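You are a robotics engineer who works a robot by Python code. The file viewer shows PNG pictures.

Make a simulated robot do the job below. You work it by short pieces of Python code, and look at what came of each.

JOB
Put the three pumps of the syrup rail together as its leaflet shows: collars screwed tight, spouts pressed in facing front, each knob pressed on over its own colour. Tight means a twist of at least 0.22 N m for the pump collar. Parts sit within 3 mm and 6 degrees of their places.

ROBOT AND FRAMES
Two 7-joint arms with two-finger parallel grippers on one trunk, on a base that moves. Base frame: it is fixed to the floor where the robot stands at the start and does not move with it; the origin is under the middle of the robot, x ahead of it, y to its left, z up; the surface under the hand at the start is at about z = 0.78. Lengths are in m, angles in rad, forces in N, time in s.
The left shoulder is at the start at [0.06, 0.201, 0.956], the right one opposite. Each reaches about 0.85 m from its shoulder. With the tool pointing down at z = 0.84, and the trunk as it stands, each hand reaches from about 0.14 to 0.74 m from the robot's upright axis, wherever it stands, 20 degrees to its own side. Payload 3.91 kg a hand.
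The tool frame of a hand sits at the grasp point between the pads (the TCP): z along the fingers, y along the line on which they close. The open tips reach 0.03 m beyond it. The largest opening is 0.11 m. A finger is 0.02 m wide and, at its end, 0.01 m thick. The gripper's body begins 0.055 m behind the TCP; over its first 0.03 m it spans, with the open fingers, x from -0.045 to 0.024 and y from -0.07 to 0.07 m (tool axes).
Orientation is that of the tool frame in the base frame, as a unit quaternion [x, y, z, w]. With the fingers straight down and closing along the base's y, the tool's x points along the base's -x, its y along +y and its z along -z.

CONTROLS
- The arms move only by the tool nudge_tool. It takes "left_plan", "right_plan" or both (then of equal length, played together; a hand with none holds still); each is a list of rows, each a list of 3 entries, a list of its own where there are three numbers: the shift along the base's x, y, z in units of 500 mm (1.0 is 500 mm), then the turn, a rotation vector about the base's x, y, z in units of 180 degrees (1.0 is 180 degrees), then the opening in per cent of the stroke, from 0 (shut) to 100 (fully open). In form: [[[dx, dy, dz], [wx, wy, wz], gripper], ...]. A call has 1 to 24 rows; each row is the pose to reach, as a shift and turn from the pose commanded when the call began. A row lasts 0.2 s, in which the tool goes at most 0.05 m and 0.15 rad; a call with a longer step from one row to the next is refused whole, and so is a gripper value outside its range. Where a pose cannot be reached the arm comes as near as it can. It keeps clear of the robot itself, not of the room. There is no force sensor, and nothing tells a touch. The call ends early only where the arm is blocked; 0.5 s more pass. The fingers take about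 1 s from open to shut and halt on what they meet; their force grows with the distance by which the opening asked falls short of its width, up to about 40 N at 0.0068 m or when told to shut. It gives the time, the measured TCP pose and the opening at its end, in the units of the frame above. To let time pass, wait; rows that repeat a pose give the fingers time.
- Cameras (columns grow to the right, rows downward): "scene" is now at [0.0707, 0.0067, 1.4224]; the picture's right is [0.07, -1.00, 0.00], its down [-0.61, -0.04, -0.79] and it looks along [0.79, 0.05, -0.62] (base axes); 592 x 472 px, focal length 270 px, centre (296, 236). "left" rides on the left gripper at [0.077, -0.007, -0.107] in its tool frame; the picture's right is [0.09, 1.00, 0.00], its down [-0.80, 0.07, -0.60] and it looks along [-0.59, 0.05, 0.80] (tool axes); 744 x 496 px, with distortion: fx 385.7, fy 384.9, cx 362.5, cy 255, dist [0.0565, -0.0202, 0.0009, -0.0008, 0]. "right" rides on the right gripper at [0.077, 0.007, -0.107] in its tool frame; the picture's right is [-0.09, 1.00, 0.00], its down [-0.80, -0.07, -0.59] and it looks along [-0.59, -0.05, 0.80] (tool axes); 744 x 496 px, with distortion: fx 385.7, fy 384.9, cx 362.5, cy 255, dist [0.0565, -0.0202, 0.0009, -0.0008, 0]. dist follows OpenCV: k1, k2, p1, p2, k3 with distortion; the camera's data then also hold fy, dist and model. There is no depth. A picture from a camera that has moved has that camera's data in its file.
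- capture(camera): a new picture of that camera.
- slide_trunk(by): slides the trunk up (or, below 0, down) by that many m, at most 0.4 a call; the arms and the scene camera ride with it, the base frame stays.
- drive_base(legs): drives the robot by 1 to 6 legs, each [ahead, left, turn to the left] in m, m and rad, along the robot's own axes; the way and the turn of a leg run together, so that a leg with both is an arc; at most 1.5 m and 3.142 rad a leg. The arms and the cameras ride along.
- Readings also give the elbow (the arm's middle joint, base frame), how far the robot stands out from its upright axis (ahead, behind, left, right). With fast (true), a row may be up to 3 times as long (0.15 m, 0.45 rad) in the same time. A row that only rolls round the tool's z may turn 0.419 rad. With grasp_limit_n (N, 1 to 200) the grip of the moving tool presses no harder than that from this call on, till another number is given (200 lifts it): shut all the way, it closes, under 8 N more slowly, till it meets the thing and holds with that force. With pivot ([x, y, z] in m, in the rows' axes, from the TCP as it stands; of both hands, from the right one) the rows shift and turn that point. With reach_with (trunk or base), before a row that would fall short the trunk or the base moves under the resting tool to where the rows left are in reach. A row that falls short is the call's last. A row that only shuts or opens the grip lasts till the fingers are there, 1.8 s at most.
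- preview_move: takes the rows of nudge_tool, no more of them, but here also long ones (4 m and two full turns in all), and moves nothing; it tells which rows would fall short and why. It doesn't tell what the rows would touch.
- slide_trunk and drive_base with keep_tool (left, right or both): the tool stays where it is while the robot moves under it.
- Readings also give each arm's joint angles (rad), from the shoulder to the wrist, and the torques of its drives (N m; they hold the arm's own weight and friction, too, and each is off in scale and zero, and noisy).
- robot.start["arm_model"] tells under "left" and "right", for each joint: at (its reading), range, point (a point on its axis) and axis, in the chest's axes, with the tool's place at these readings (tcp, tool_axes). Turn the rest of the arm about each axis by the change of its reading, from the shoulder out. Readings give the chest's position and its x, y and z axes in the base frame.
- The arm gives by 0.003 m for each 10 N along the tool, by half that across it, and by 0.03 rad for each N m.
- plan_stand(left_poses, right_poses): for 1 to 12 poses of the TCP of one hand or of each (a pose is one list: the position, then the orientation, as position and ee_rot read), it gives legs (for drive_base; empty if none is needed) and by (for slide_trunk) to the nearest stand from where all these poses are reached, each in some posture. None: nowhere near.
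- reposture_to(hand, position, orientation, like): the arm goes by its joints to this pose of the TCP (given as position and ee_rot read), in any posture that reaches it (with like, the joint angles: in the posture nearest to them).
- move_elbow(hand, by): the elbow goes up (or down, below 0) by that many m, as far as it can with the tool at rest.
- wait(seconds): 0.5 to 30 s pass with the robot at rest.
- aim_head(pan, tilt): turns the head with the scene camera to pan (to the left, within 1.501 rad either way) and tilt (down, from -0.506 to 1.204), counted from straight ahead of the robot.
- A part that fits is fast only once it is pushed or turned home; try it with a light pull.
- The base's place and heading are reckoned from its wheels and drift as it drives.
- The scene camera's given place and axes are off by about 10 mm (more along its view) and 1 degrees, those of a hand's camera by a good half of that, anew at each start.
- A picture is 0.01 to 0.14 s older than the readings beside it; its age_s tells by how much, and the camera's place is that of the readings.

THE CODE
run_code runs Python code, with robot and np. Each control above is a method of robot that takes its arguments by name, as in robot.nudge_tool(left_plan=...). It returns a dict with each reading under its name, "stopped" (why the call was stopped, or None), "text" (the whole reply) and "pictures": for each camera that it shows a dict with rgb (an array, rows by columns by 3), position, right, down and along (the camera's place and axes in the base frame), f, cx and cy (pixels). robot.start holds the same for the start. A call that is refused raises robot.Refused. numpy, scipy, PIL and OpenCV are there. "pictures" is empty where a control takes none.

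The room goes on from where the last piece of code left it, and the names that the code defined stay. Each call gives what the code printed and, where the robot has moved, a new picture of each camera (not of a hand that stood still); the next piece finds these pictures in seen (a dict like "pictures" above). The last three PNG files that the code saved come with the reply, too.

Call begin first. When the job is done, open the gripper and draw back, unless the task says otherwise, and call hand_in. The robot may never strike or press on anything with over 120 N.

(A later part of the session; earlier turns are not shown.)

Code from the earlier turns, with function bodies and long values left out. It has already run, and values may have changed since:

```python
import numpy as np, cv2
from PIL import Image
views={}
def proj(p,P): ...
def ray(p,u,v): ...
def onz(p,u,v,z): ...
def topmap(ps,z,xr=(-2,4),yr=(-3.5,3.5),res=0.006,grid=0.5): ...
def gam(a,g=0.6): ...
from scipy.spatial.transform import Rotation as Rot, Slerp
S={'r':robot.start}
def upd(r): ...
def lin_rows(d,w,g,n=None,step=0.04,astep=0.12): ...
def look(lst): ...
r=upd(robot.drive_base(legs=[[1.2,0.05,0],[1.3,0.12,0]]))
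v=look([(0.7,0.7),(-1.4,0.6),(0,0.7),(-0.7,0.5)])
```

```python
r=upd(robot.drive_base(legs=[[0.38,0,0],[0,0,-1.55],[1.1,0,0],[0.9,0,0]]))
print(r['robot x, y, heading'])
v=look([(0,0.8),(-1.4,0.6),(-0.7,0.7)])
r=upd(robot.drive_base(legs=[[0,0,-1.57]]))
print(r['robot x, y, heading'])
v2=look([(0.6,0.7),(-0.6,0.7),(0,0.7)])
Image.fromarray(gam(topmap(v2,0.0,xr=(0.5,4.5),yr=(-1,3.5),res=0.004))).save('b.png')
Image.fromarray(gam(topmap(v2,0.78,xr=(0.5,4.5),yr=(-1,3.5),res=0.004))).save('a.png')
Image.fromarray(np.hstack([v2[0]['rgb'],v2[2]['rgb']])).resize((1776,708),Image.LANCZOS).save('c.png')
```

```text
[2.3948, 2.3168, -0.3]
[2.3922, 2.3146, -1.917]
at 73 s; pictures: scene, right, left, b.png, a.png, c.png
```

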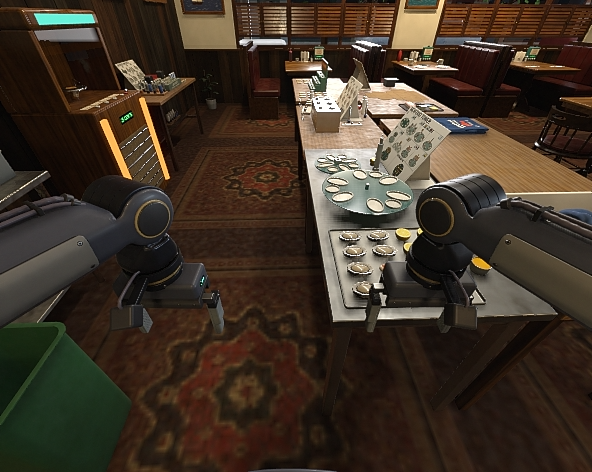

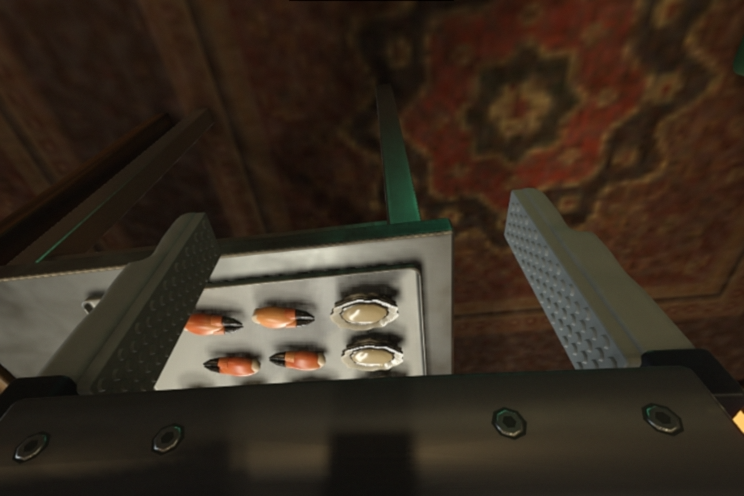

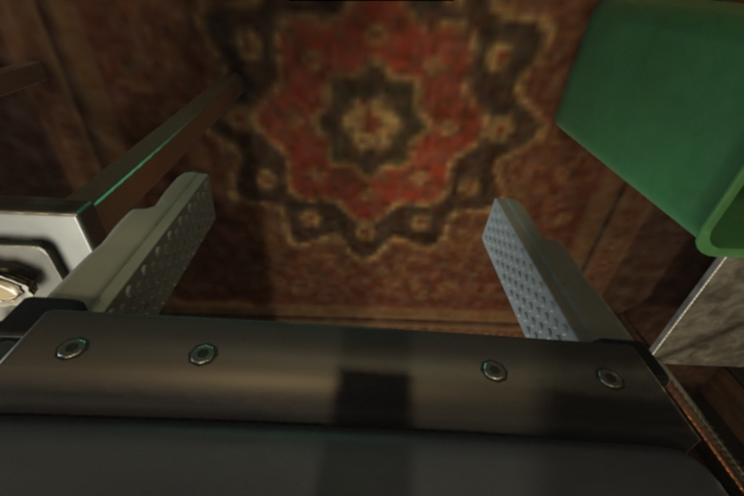

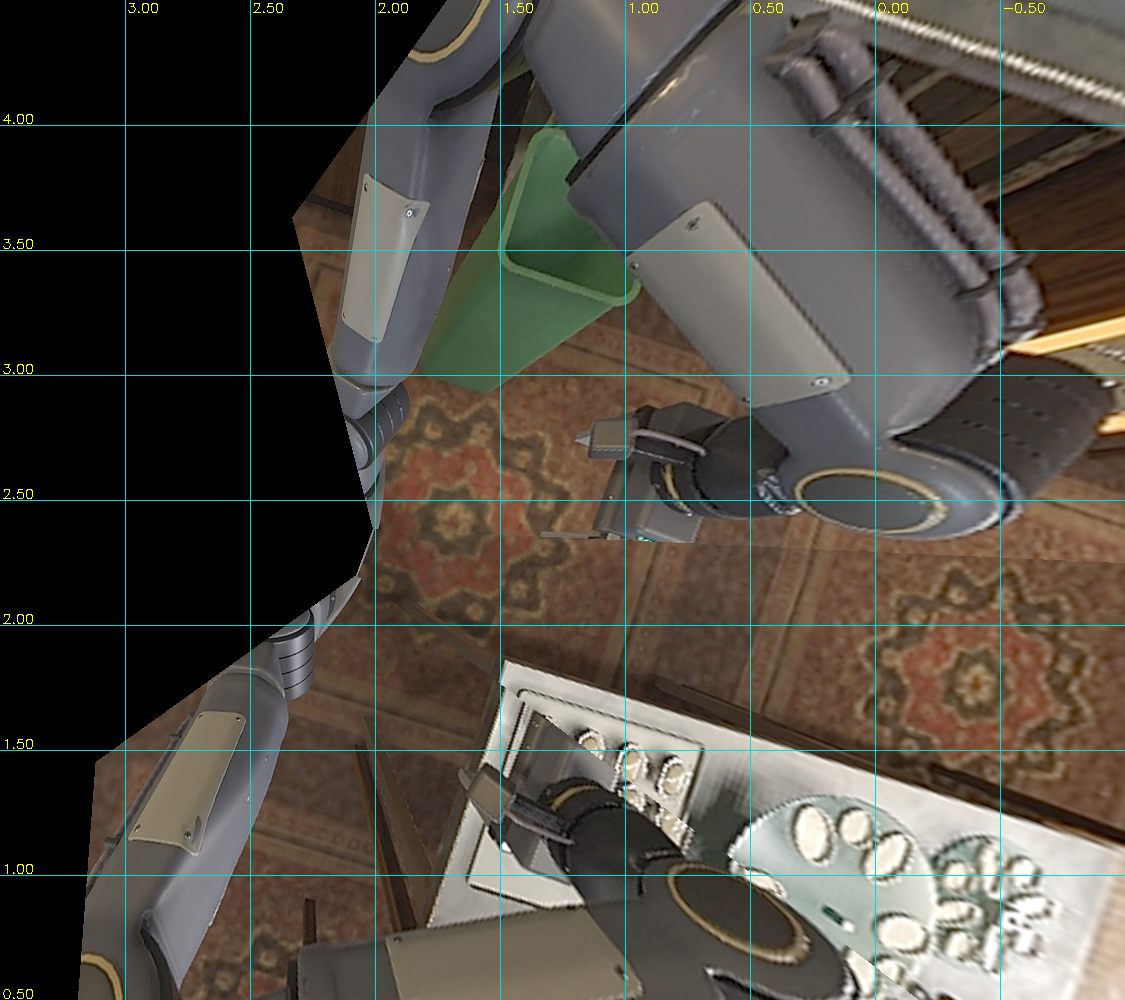

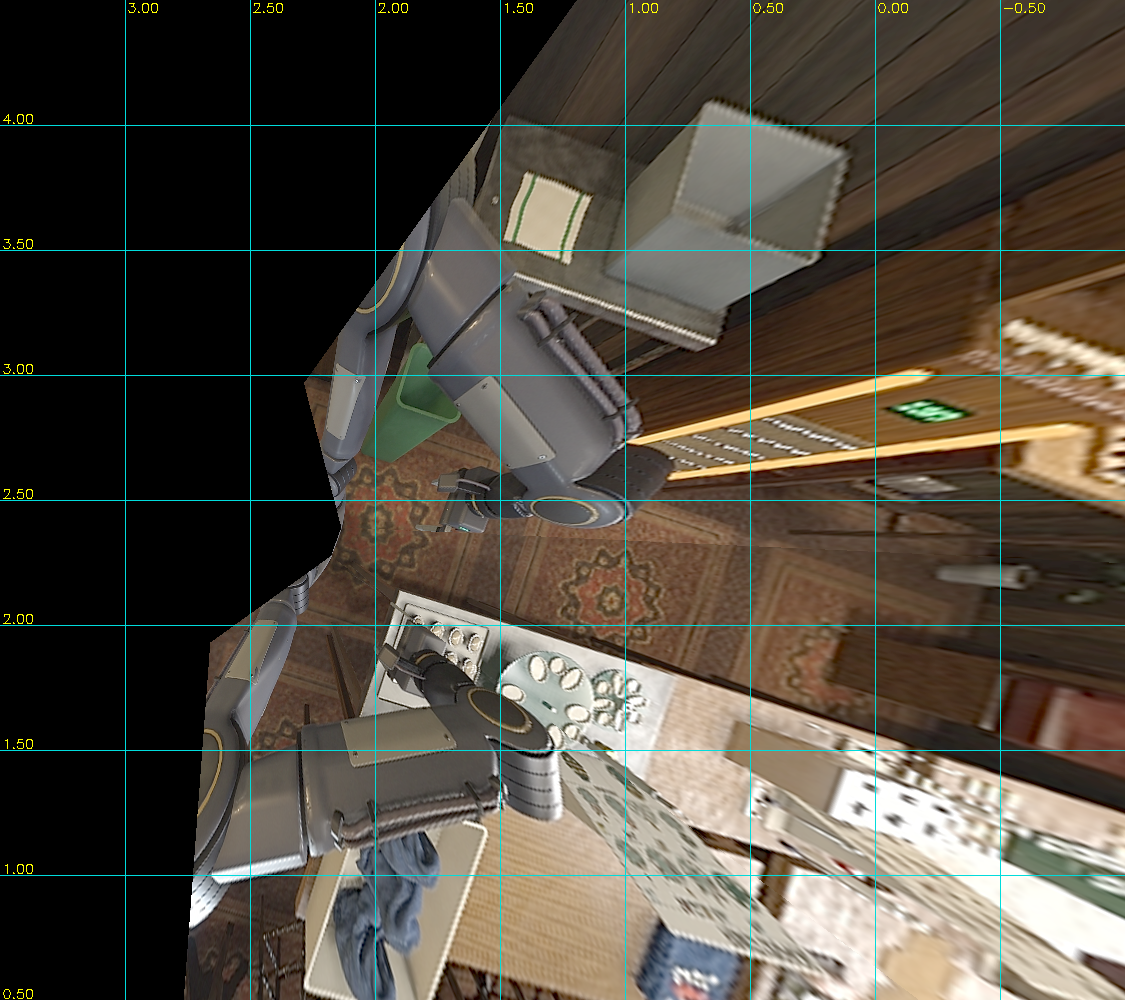

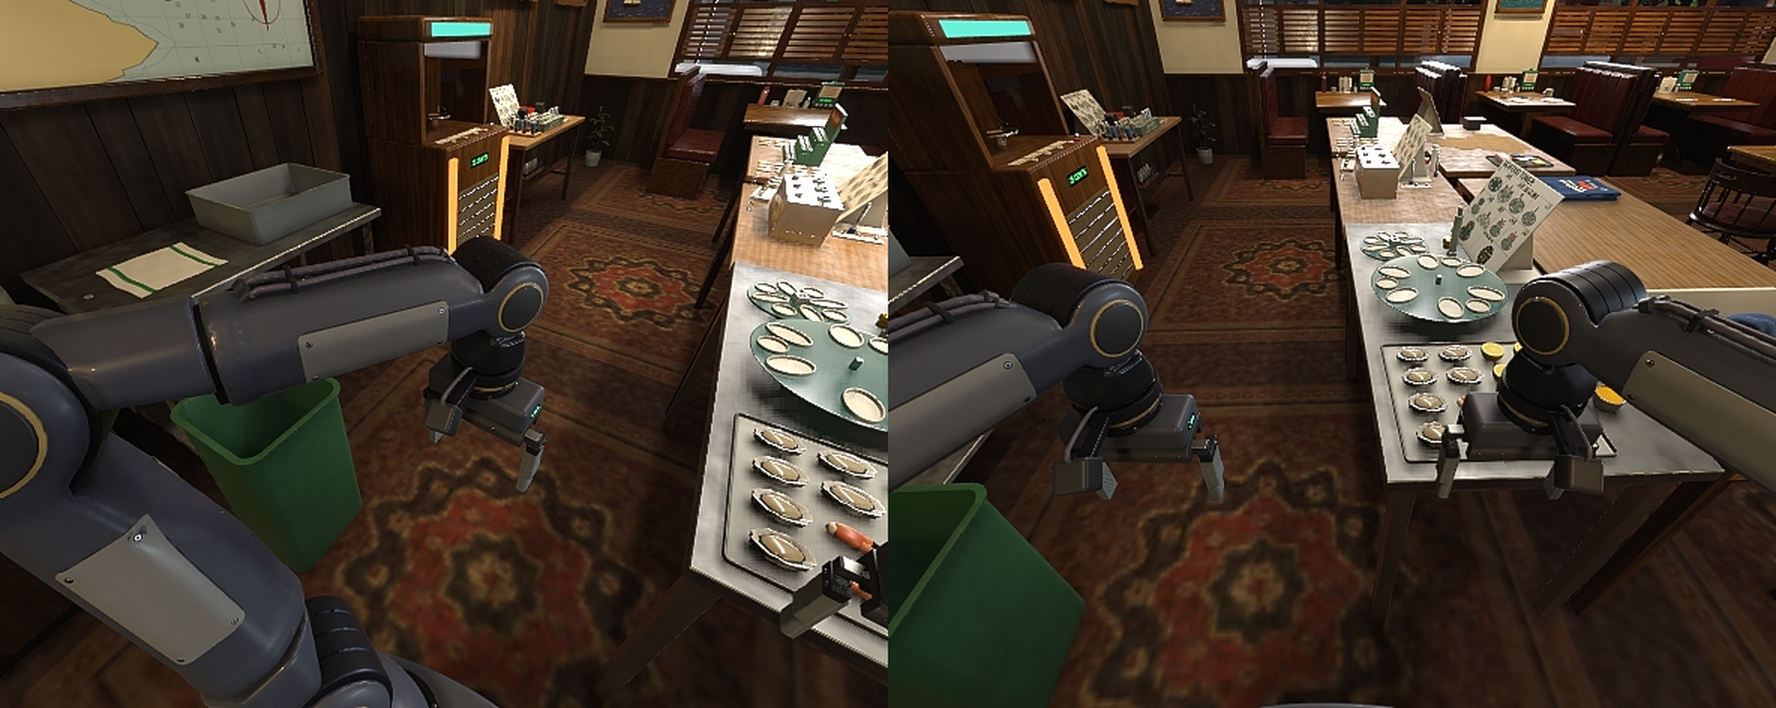

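```python
r=upd(robot.drive_base(legs=[[0,0.30,0],[0,0,0.045]]))
print(r['robot x, y, heading'])
v2=look([(0,0.9)])
```

```text
[2.673, 2.2145, -1.875]
at 77 s; pictures: scene, right, left
```

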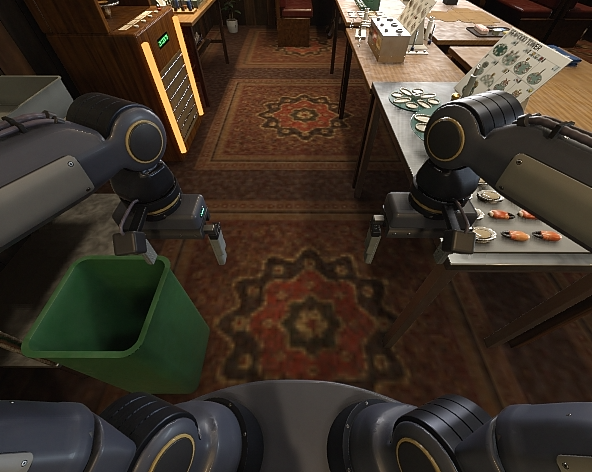

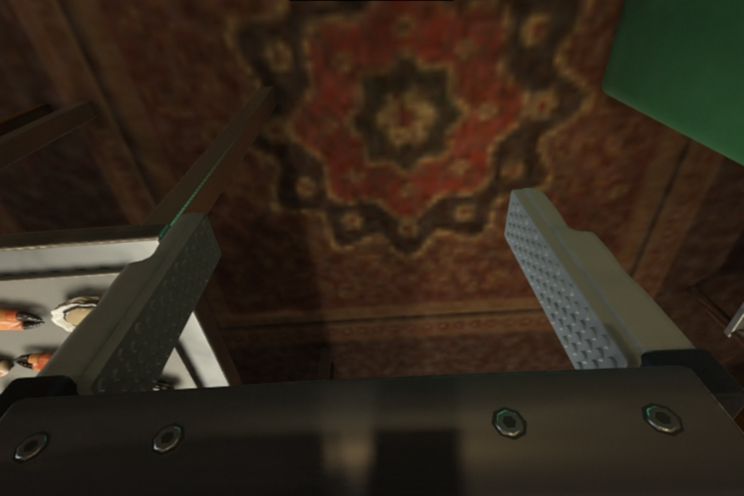

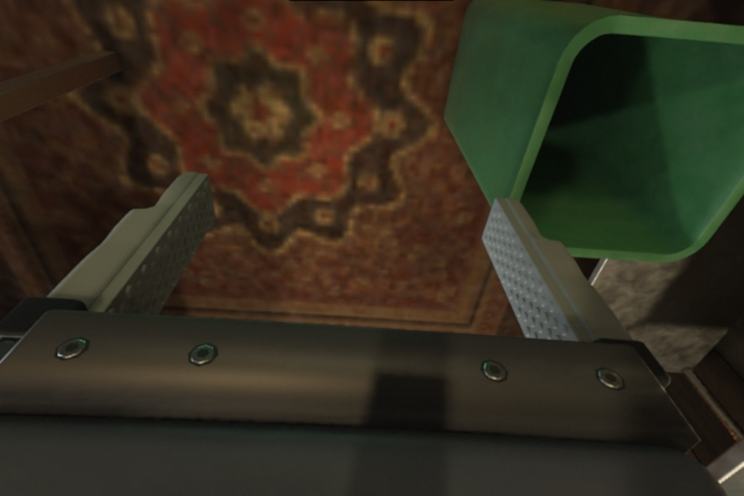

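```python
r=upd(robot.drive_base(legs=[[1.3,0,0]]))
print(r['robot x, y, heading'])
v2=look([(0.3,0.8),(-0.5,0.7)])
Image.fromarray(gam(topmap(v2,0.0,xr=(0.5,3.5),yr=(-1.5,1.5),res=0.004))).save('b.png')
Image.fromarray(gam(topmap(v2,0.78,xr=(0.5,3.5),yr=(-1.5,1.5),res=0.004),0.9)).save('a.png')
```

```text
[2.2741, 0.9596, -1.899]
at 86 s; pictures: scene, right, left, b.png, a.png
```

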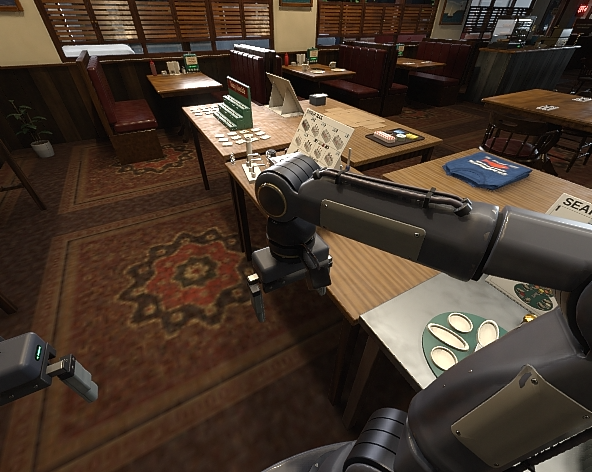

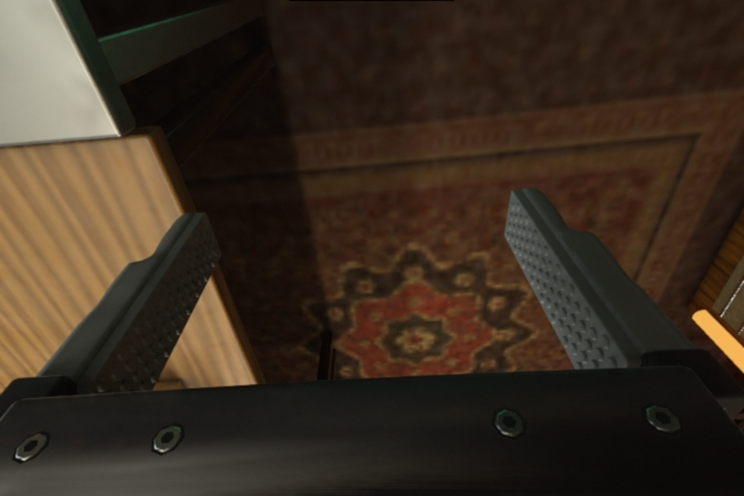

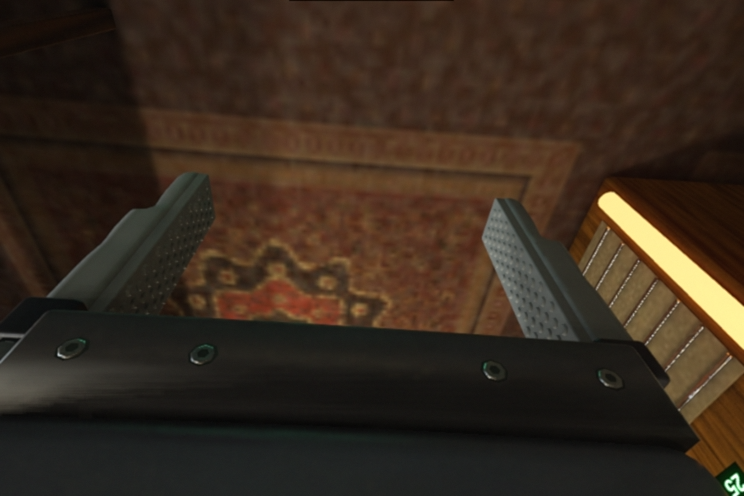

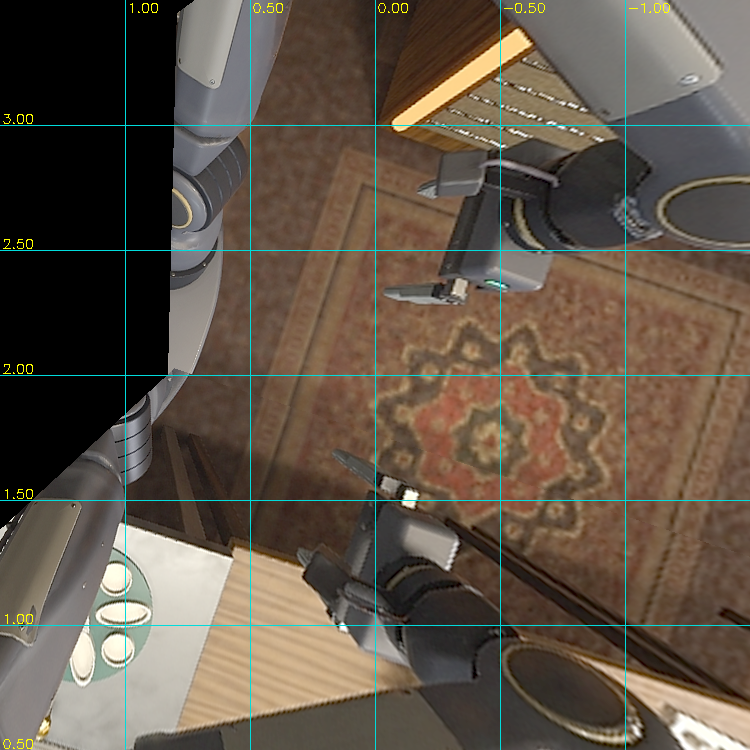

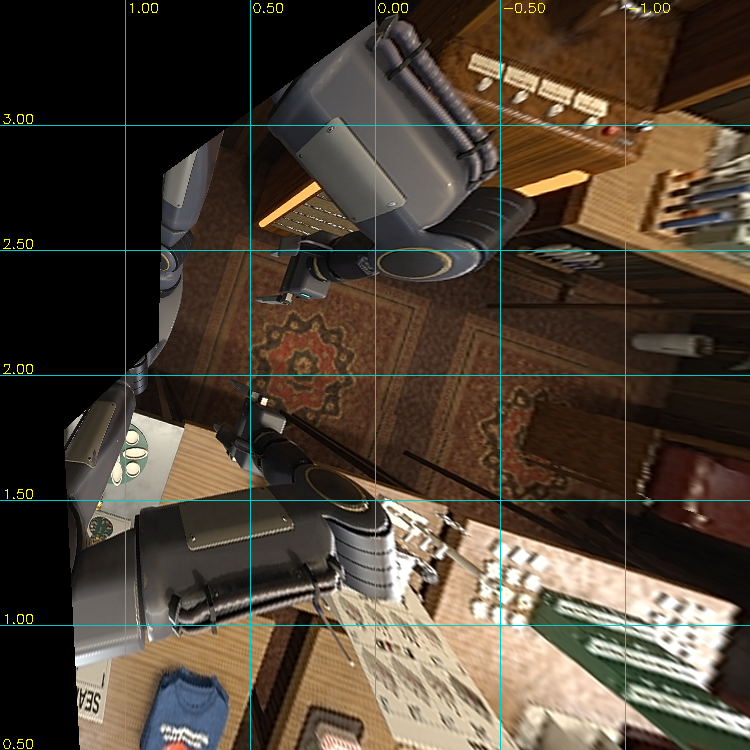

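```python
r=upd(robot.drive_base(legs=[[0.9,0.15,0],[0,0,-1.55]]))
print(r['text'])
v2=look([(0,0.75)])
Image.fromarray(v2[0]['rgb']).resize((1480,1180),Image.LANCZOS).save('a.png')
```

```text
t: 94.7
left_position: [1.7692, 0.0009, 1.0497]
left_ee_rot: [0.983, -0.181, 0.001, 0.001]
left_grip_width: 0.1104
left_joint angles: [-0.318, -0.079, 0.101, 1.845, -0.311, 1.525, 0.456]
left_joint torques: [-1.83, -3.63, 2.15, -6.78, 0.0, -0.06, -0.01]
left_elbow: [1.9827, -0.2258, 1.272]
right_position: [1.8988, 0.3471, 1.0526]
right_ee_rot: [0.984, -0.181, 0.001, 0.0]
right_grip_width: 0.1099
right_joint angles: [-0.346, -0.063, 0.093, 1.827, -0.311, 1.531, 0.473]
right_joint torques: [-2.51, -2.38, 1.92, -5.05, 0.0, 0.08, 0.02]
right_elbow: [2.2094, 0.3798, 1.2694]
trunk travel left (down, up): [-0.4, 0.19]
robot x, y, heading: [2.1278, 0.0638, 2.775]
stands out: [0.369, 0.287, 0.397, 0.397]
chest position: [2.1308, 0.0636, 0.9549]
chest axes: [[-0.9341, 0.3571, -0.0008], [-0.3571, -0.9341, 0.0001], [-0.0007, 0.0003, 1.0]]
head pan, tilt: [-0.499, 0.702]
at 96 s; pictures: scene, right, left, a.png
```

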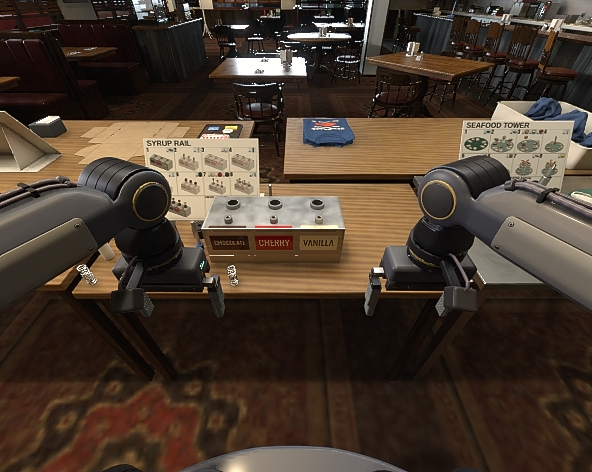

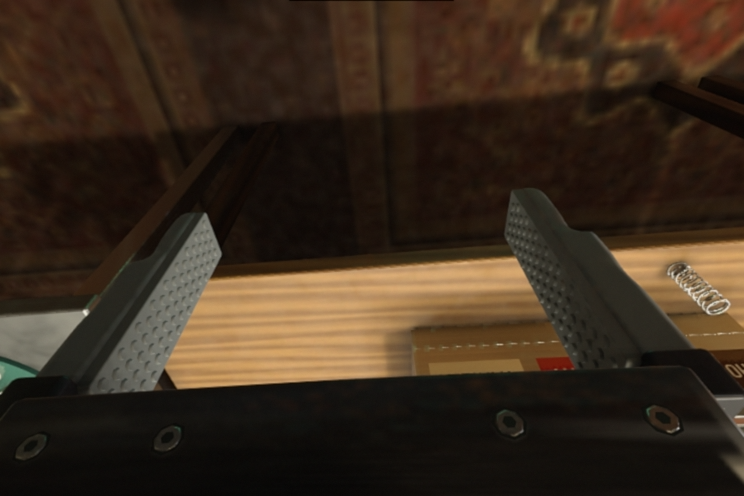

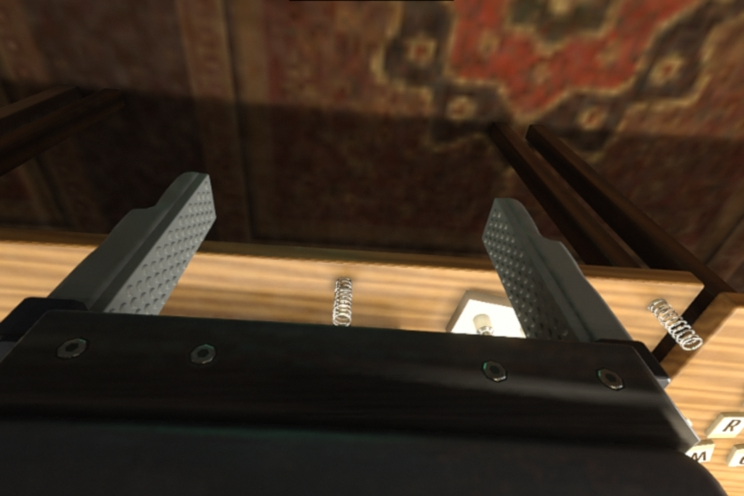

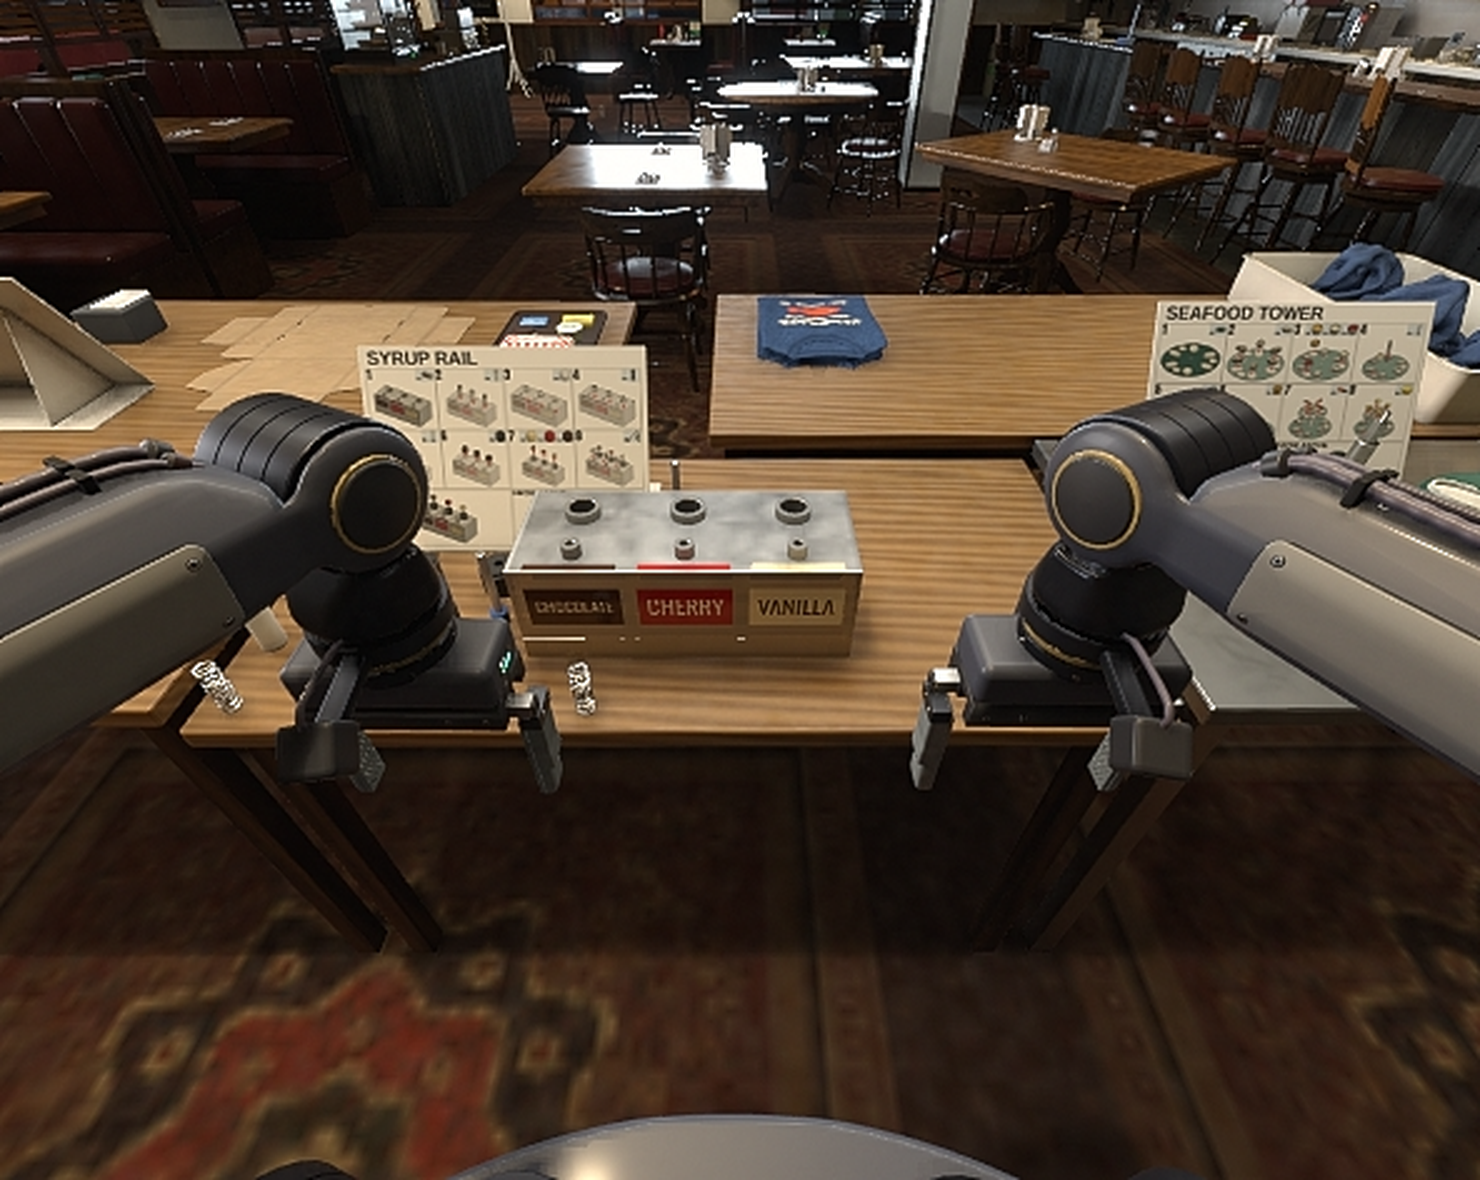

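```python
import pickle, time
F={}
def setframe():
    x,y,h=S['r']['robot x, y, heading']
    F['o']=np.array([x,y,0.]); F['R']=Rot.from_euler('z',h).as_matrix()
setframe()
def W(p): return (np.asarray(p,float)-F['o'])@F['R']
def B(p): return np.asarray(p,float)@F['R'].T+F['o']
def pose(h,r=None):
    r=r or S['r']
    return W(r[h+'_position']), F['R'].T@Rot.from_quat(r[h+'_ee_rot']).as_matrix()
def loc(p):
    q=dict(p); q['position']=W(p['position'])
    for k in ('right','down','along'): q[k]=F['R'].T@np.asarray(p[k])
    return q
def cap(c):
    return loc(robot.capture(camera=c)['pictures'][c])
def Rz(a): return Rot.from_euler('z',a,degrees=True).as_matrix()
def Ry(a): return Rot.from_euler('y',a,degrees=True).as_matrix()
def Rx(a): return Rot.from_euler('x',a,degrees=True).as_matrix()
DOWN=np.diag([-1.,1,-1])
CMD={h:pose(h) for h in ('left','right')}
GR={'left':100,'right':100}
def mkrows(h,wps,step=0.04,astep=0.13,g=None):
    # wps: list of (pos,R) ; returns list of absolute (pos,R)
    p0,R0=CMD[h]; out=[]
    for p,R in wps:
        p=p0 if p is None else np.asarray(p,float); R=R0 if R is None else R
        w=Rot.from_matrix(R@R0.T).as_rotvec()
        n=max(1,int(np.ceil(np.linalg.norm(p-p0)/step-1e-6)),int(np.ceil(np.linalg.norm(w)/astep-1e-6)))
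        for i in range(1,n+1):
            out.append((p0+(p-p0)*i/n,Rot.from_rotvec(w*i/n).as_matrix()@R0))
        p0,R0=p,R
    return out
def torows(h,seq,g):
    p0,R0=CMD[h]
    return [[(F['R']@(p-p0)/0.5).tolist(),(F['R']@Rot.from_matrix(R@R0.T).as_rotvec()/np.pi).tolist(),float(g)] for p,R in seq]
def play(h,seq,g=None,**kw):
    if g is not None: GR[h]=g
    for i in range(0,len(seq),20):
        ch=seq[i:i+20]
        r=upd(robot.nudge_tool(**{h+'_plan':torows(h,ch,GR[h])},**kw))
        CMD[h]=ch[-1]
        if r.get('stopped'):
            print(r['text']); CMD[h]=pose(h); raise RuntimeError('stopped')
    return r
def err(h):
    p,R=pose(h); return (p-CMD[h][0]), Rot.from_matrix(R@CMD[h][1].T).as_rotvec()
def st(h):
    p,R=pose(h); e,w=err(h)
    print(h,'p',p.round(4),'err mm',(e*1000).round(1),'deg',np.degrees(w).round(1),'w',S['r'][h+'_grip_width'],'q',S['r'][h+'_joint angles'],'tq',S['r'][h+'_joint torques'])
def go(h,p=None,R=None,g=None,step=0.04,astep=0.13,quiet=False,**kw):
    r=play(h,mkrows(h,[(p,R)],step,astep),g,**kw)
    if not quiet: st(h)
    return r
def prev(h,wps):
    seq=[(CMD[h][0] if p is None else np.asarray(p,float),CMD[h][1] if R is None else R) for p,R in wps]
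    r=robot.preview_move(**{h+'_plan':torows(h,seq,GR[h])}); print(r['text']); return r
def show(p,name='a.png',box=None,s=2,g=None):
    a=p['rgb'] if isinstance(p,dict) else p
    if g: a=gam(a,g)
    im=Image.fromarray(a)
    if box: im=im.crop(box)
    im.resize((int(im.width*s),int(im.height*s)),Image.LANCZOS).save(name)
np.set_printoptions(suppress=True,precision=4,linewidth=160)
CMD['left']=(CMD['left'][0],DOWN.copy()); CMD['right']=(CMD['right'][0],DOWN.copy())
go('left',[0.2,0.5,1.08]); go('right',[0.25,-0.42,1.08])
upd(robot.aim_head(pan=0.2,tilt=0.75))
p=cap('scene'); show(p,box=(130,110,430,330),s=5)
Image.fromarray(topmap([p],0.78,xr=(0.3,1.3),yr=(-0.5,0.8),res=0.001,grid=0.1)).save('b.png')
```

```text
left p [0.1997 0.4966 1.0809] err mm [-0.3 -3.4  0.9] deg [0.1 0.1 0.1] w 0.1104 q [-0.108, -0.337, -0.614, 1.541, -0.503, 1.684, -0.604] tq [-0.38, 0.8, 3.46, -6.48, -0.03, -0.01, 0.02]
right p [ 0.2502 -0.4227  1.0798] err mm [ 0.2 -2.7 -0.2] deg [0.1 0.  0.3] w 0.1099 q [-0.11, -0.309, -0.38, 1.653, -0.45, 1.67, -0.33] tq [-0.67, 0.07, 2.95, -4.4, -0.03, -0.06, 0.02]
at 102 s; pictures: scene, right, left, a.png, b.png
```

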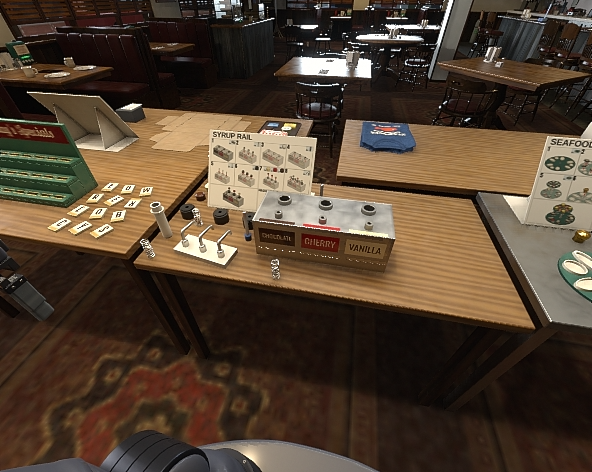

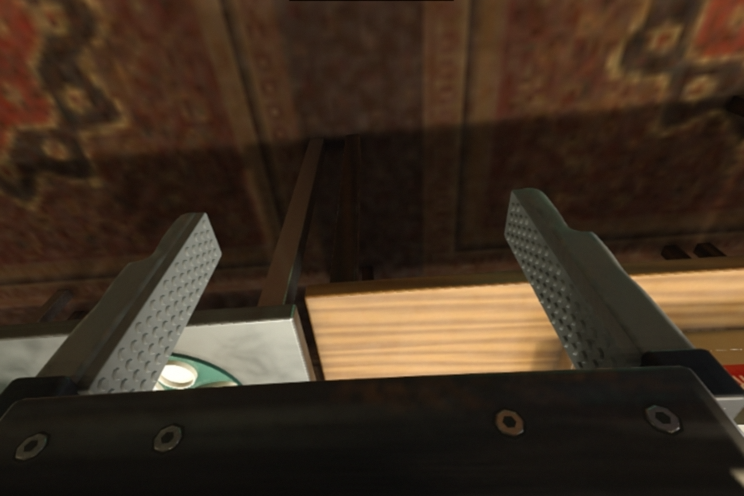

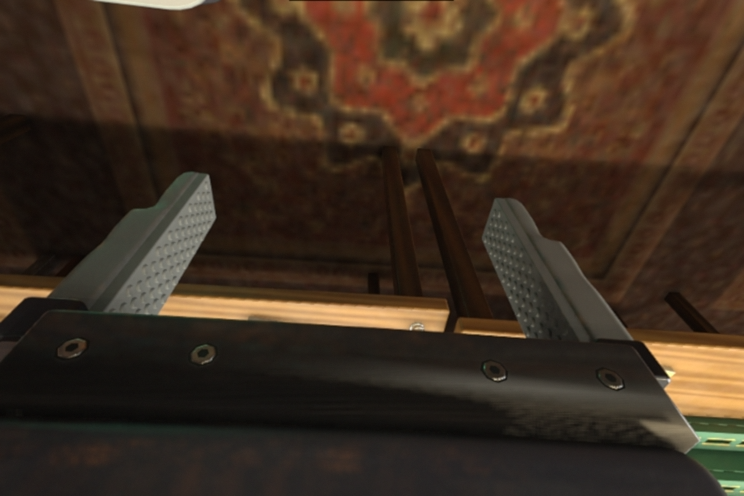

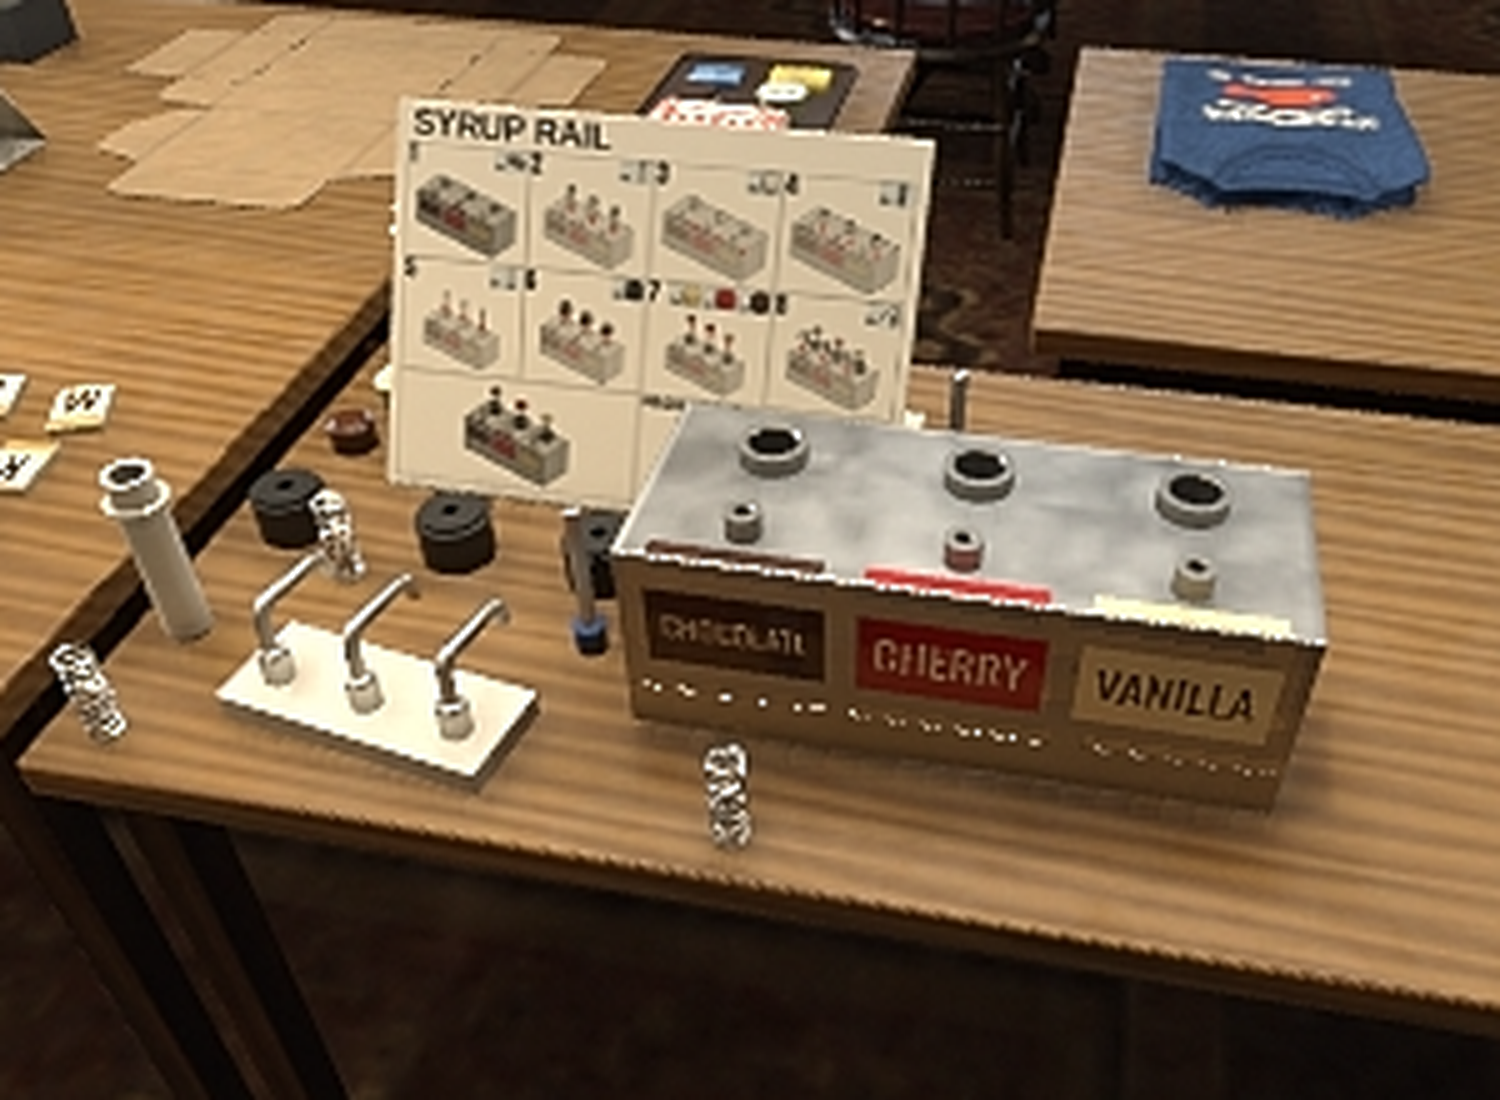

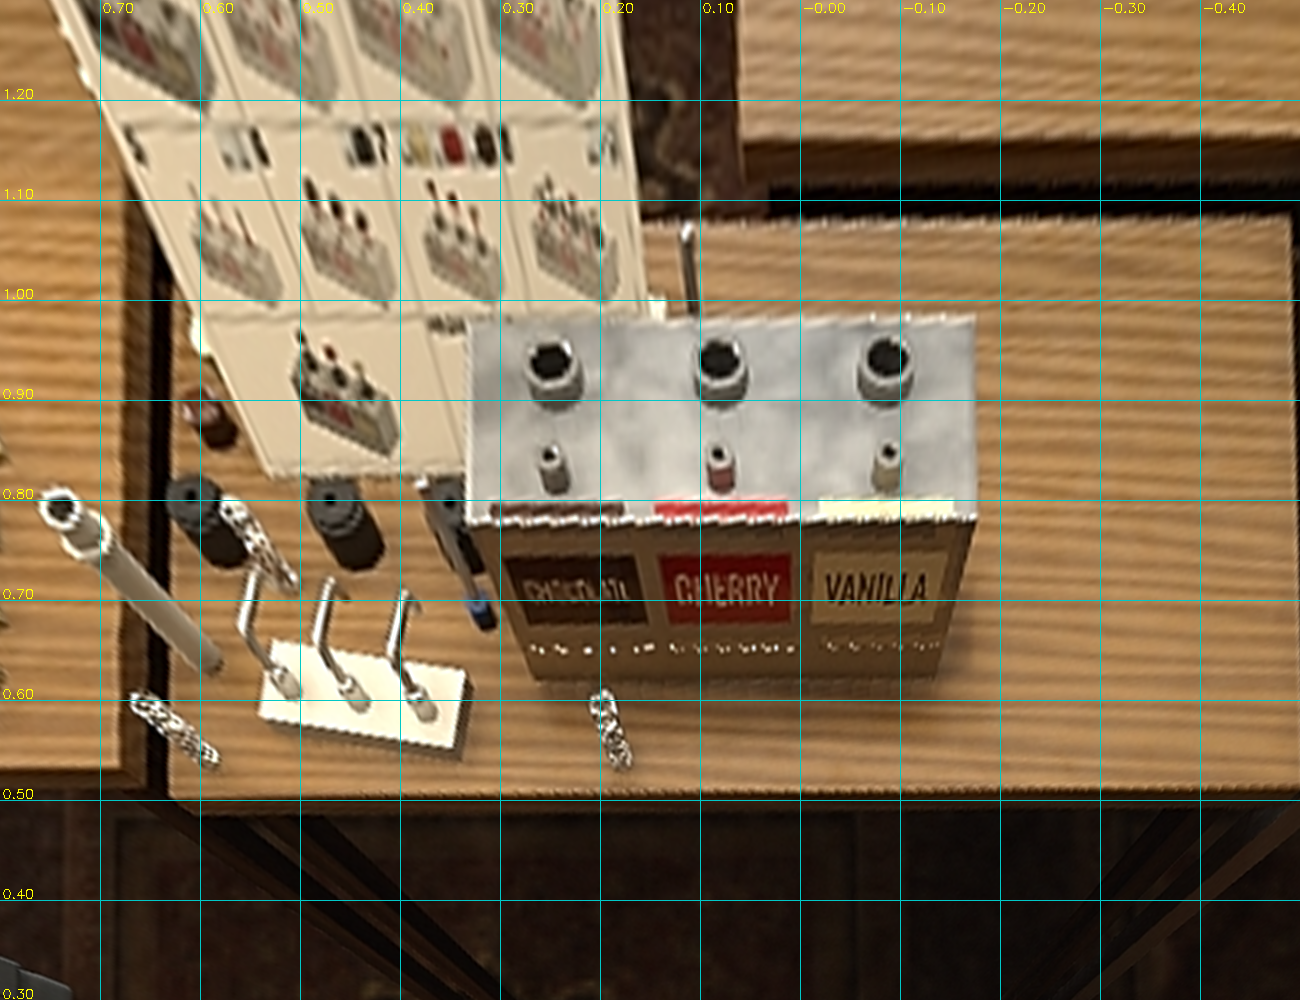

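```python
print(S['r']['stands out'])
r=upd(robot.drive_base(legs=[[0.17,0.2,0]]))
print(r['text'])
def reframe():
    setframe()
    for h in ('left','right'): CMD[h]=pose(h)
reframe()
upd(robot.aim_head(pan=0.15,tilt=0.8))
p=cap('scene'); show(p,box=(130,90,480,350),s=4)
Image.fromarray(topmap([p],0.78,xr=(0.2,1.1),yr=(-0.5,0.6),res=0.001,grid=0.1)).save('b.png')
```

```text
[0.3, 0.287, 0.568, 0.491]
t: 104.0
left_position: [1.5298, -0.4555, 1.0796]
left_ee_rot: [0.983, -0.181, 0.001, 0.001]
left_grip_width: 0.1104
left_joint angles: [-0.106, -0.339, -0.614, 1.541, -0.503, 1.684, -0.604]
left_joint torques: [-0.49, 0.73, 3.01, -6.45, -0.04, -0.02, -0.02]
left_elbow: [1.8298, -0.3821, 1.2511]
right_position: [1.8133, 0.4198, 1.0818]
right_ee_rot: [0.983, -0.182, 0.0, -0.001]
right_grip_width: 0.1099
right_joint angles: [-0.11, -0.309, -0.375, 1.656, -0.452, 1.67, -0.325]
right_joint torques: [-0.88, 0.09, 2.79, -4.45, -0.02, 0.06, 0.01]
right_elbow: [2.0521, 0.2222, 1.251]
trunk travel left (down, up): [-0.4, 0.19]
robot x, y, heading: [1.8993, -0.0627, 2.774]
stands out: [0.3, 0.287, 0.568, 0.491]
chest position: [1.8973, -0.0642, 0.9554]
chest axes: [[-0.9342, 0.3568, -0.0003], [-0.3568, -0.9342, -0.0003], [-0.0004, -0.0001, 1.0]]
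head pan, tilt: [0.202, 0.749]
at 105 s; pictures: scene, right, left, a.png, b.png
```

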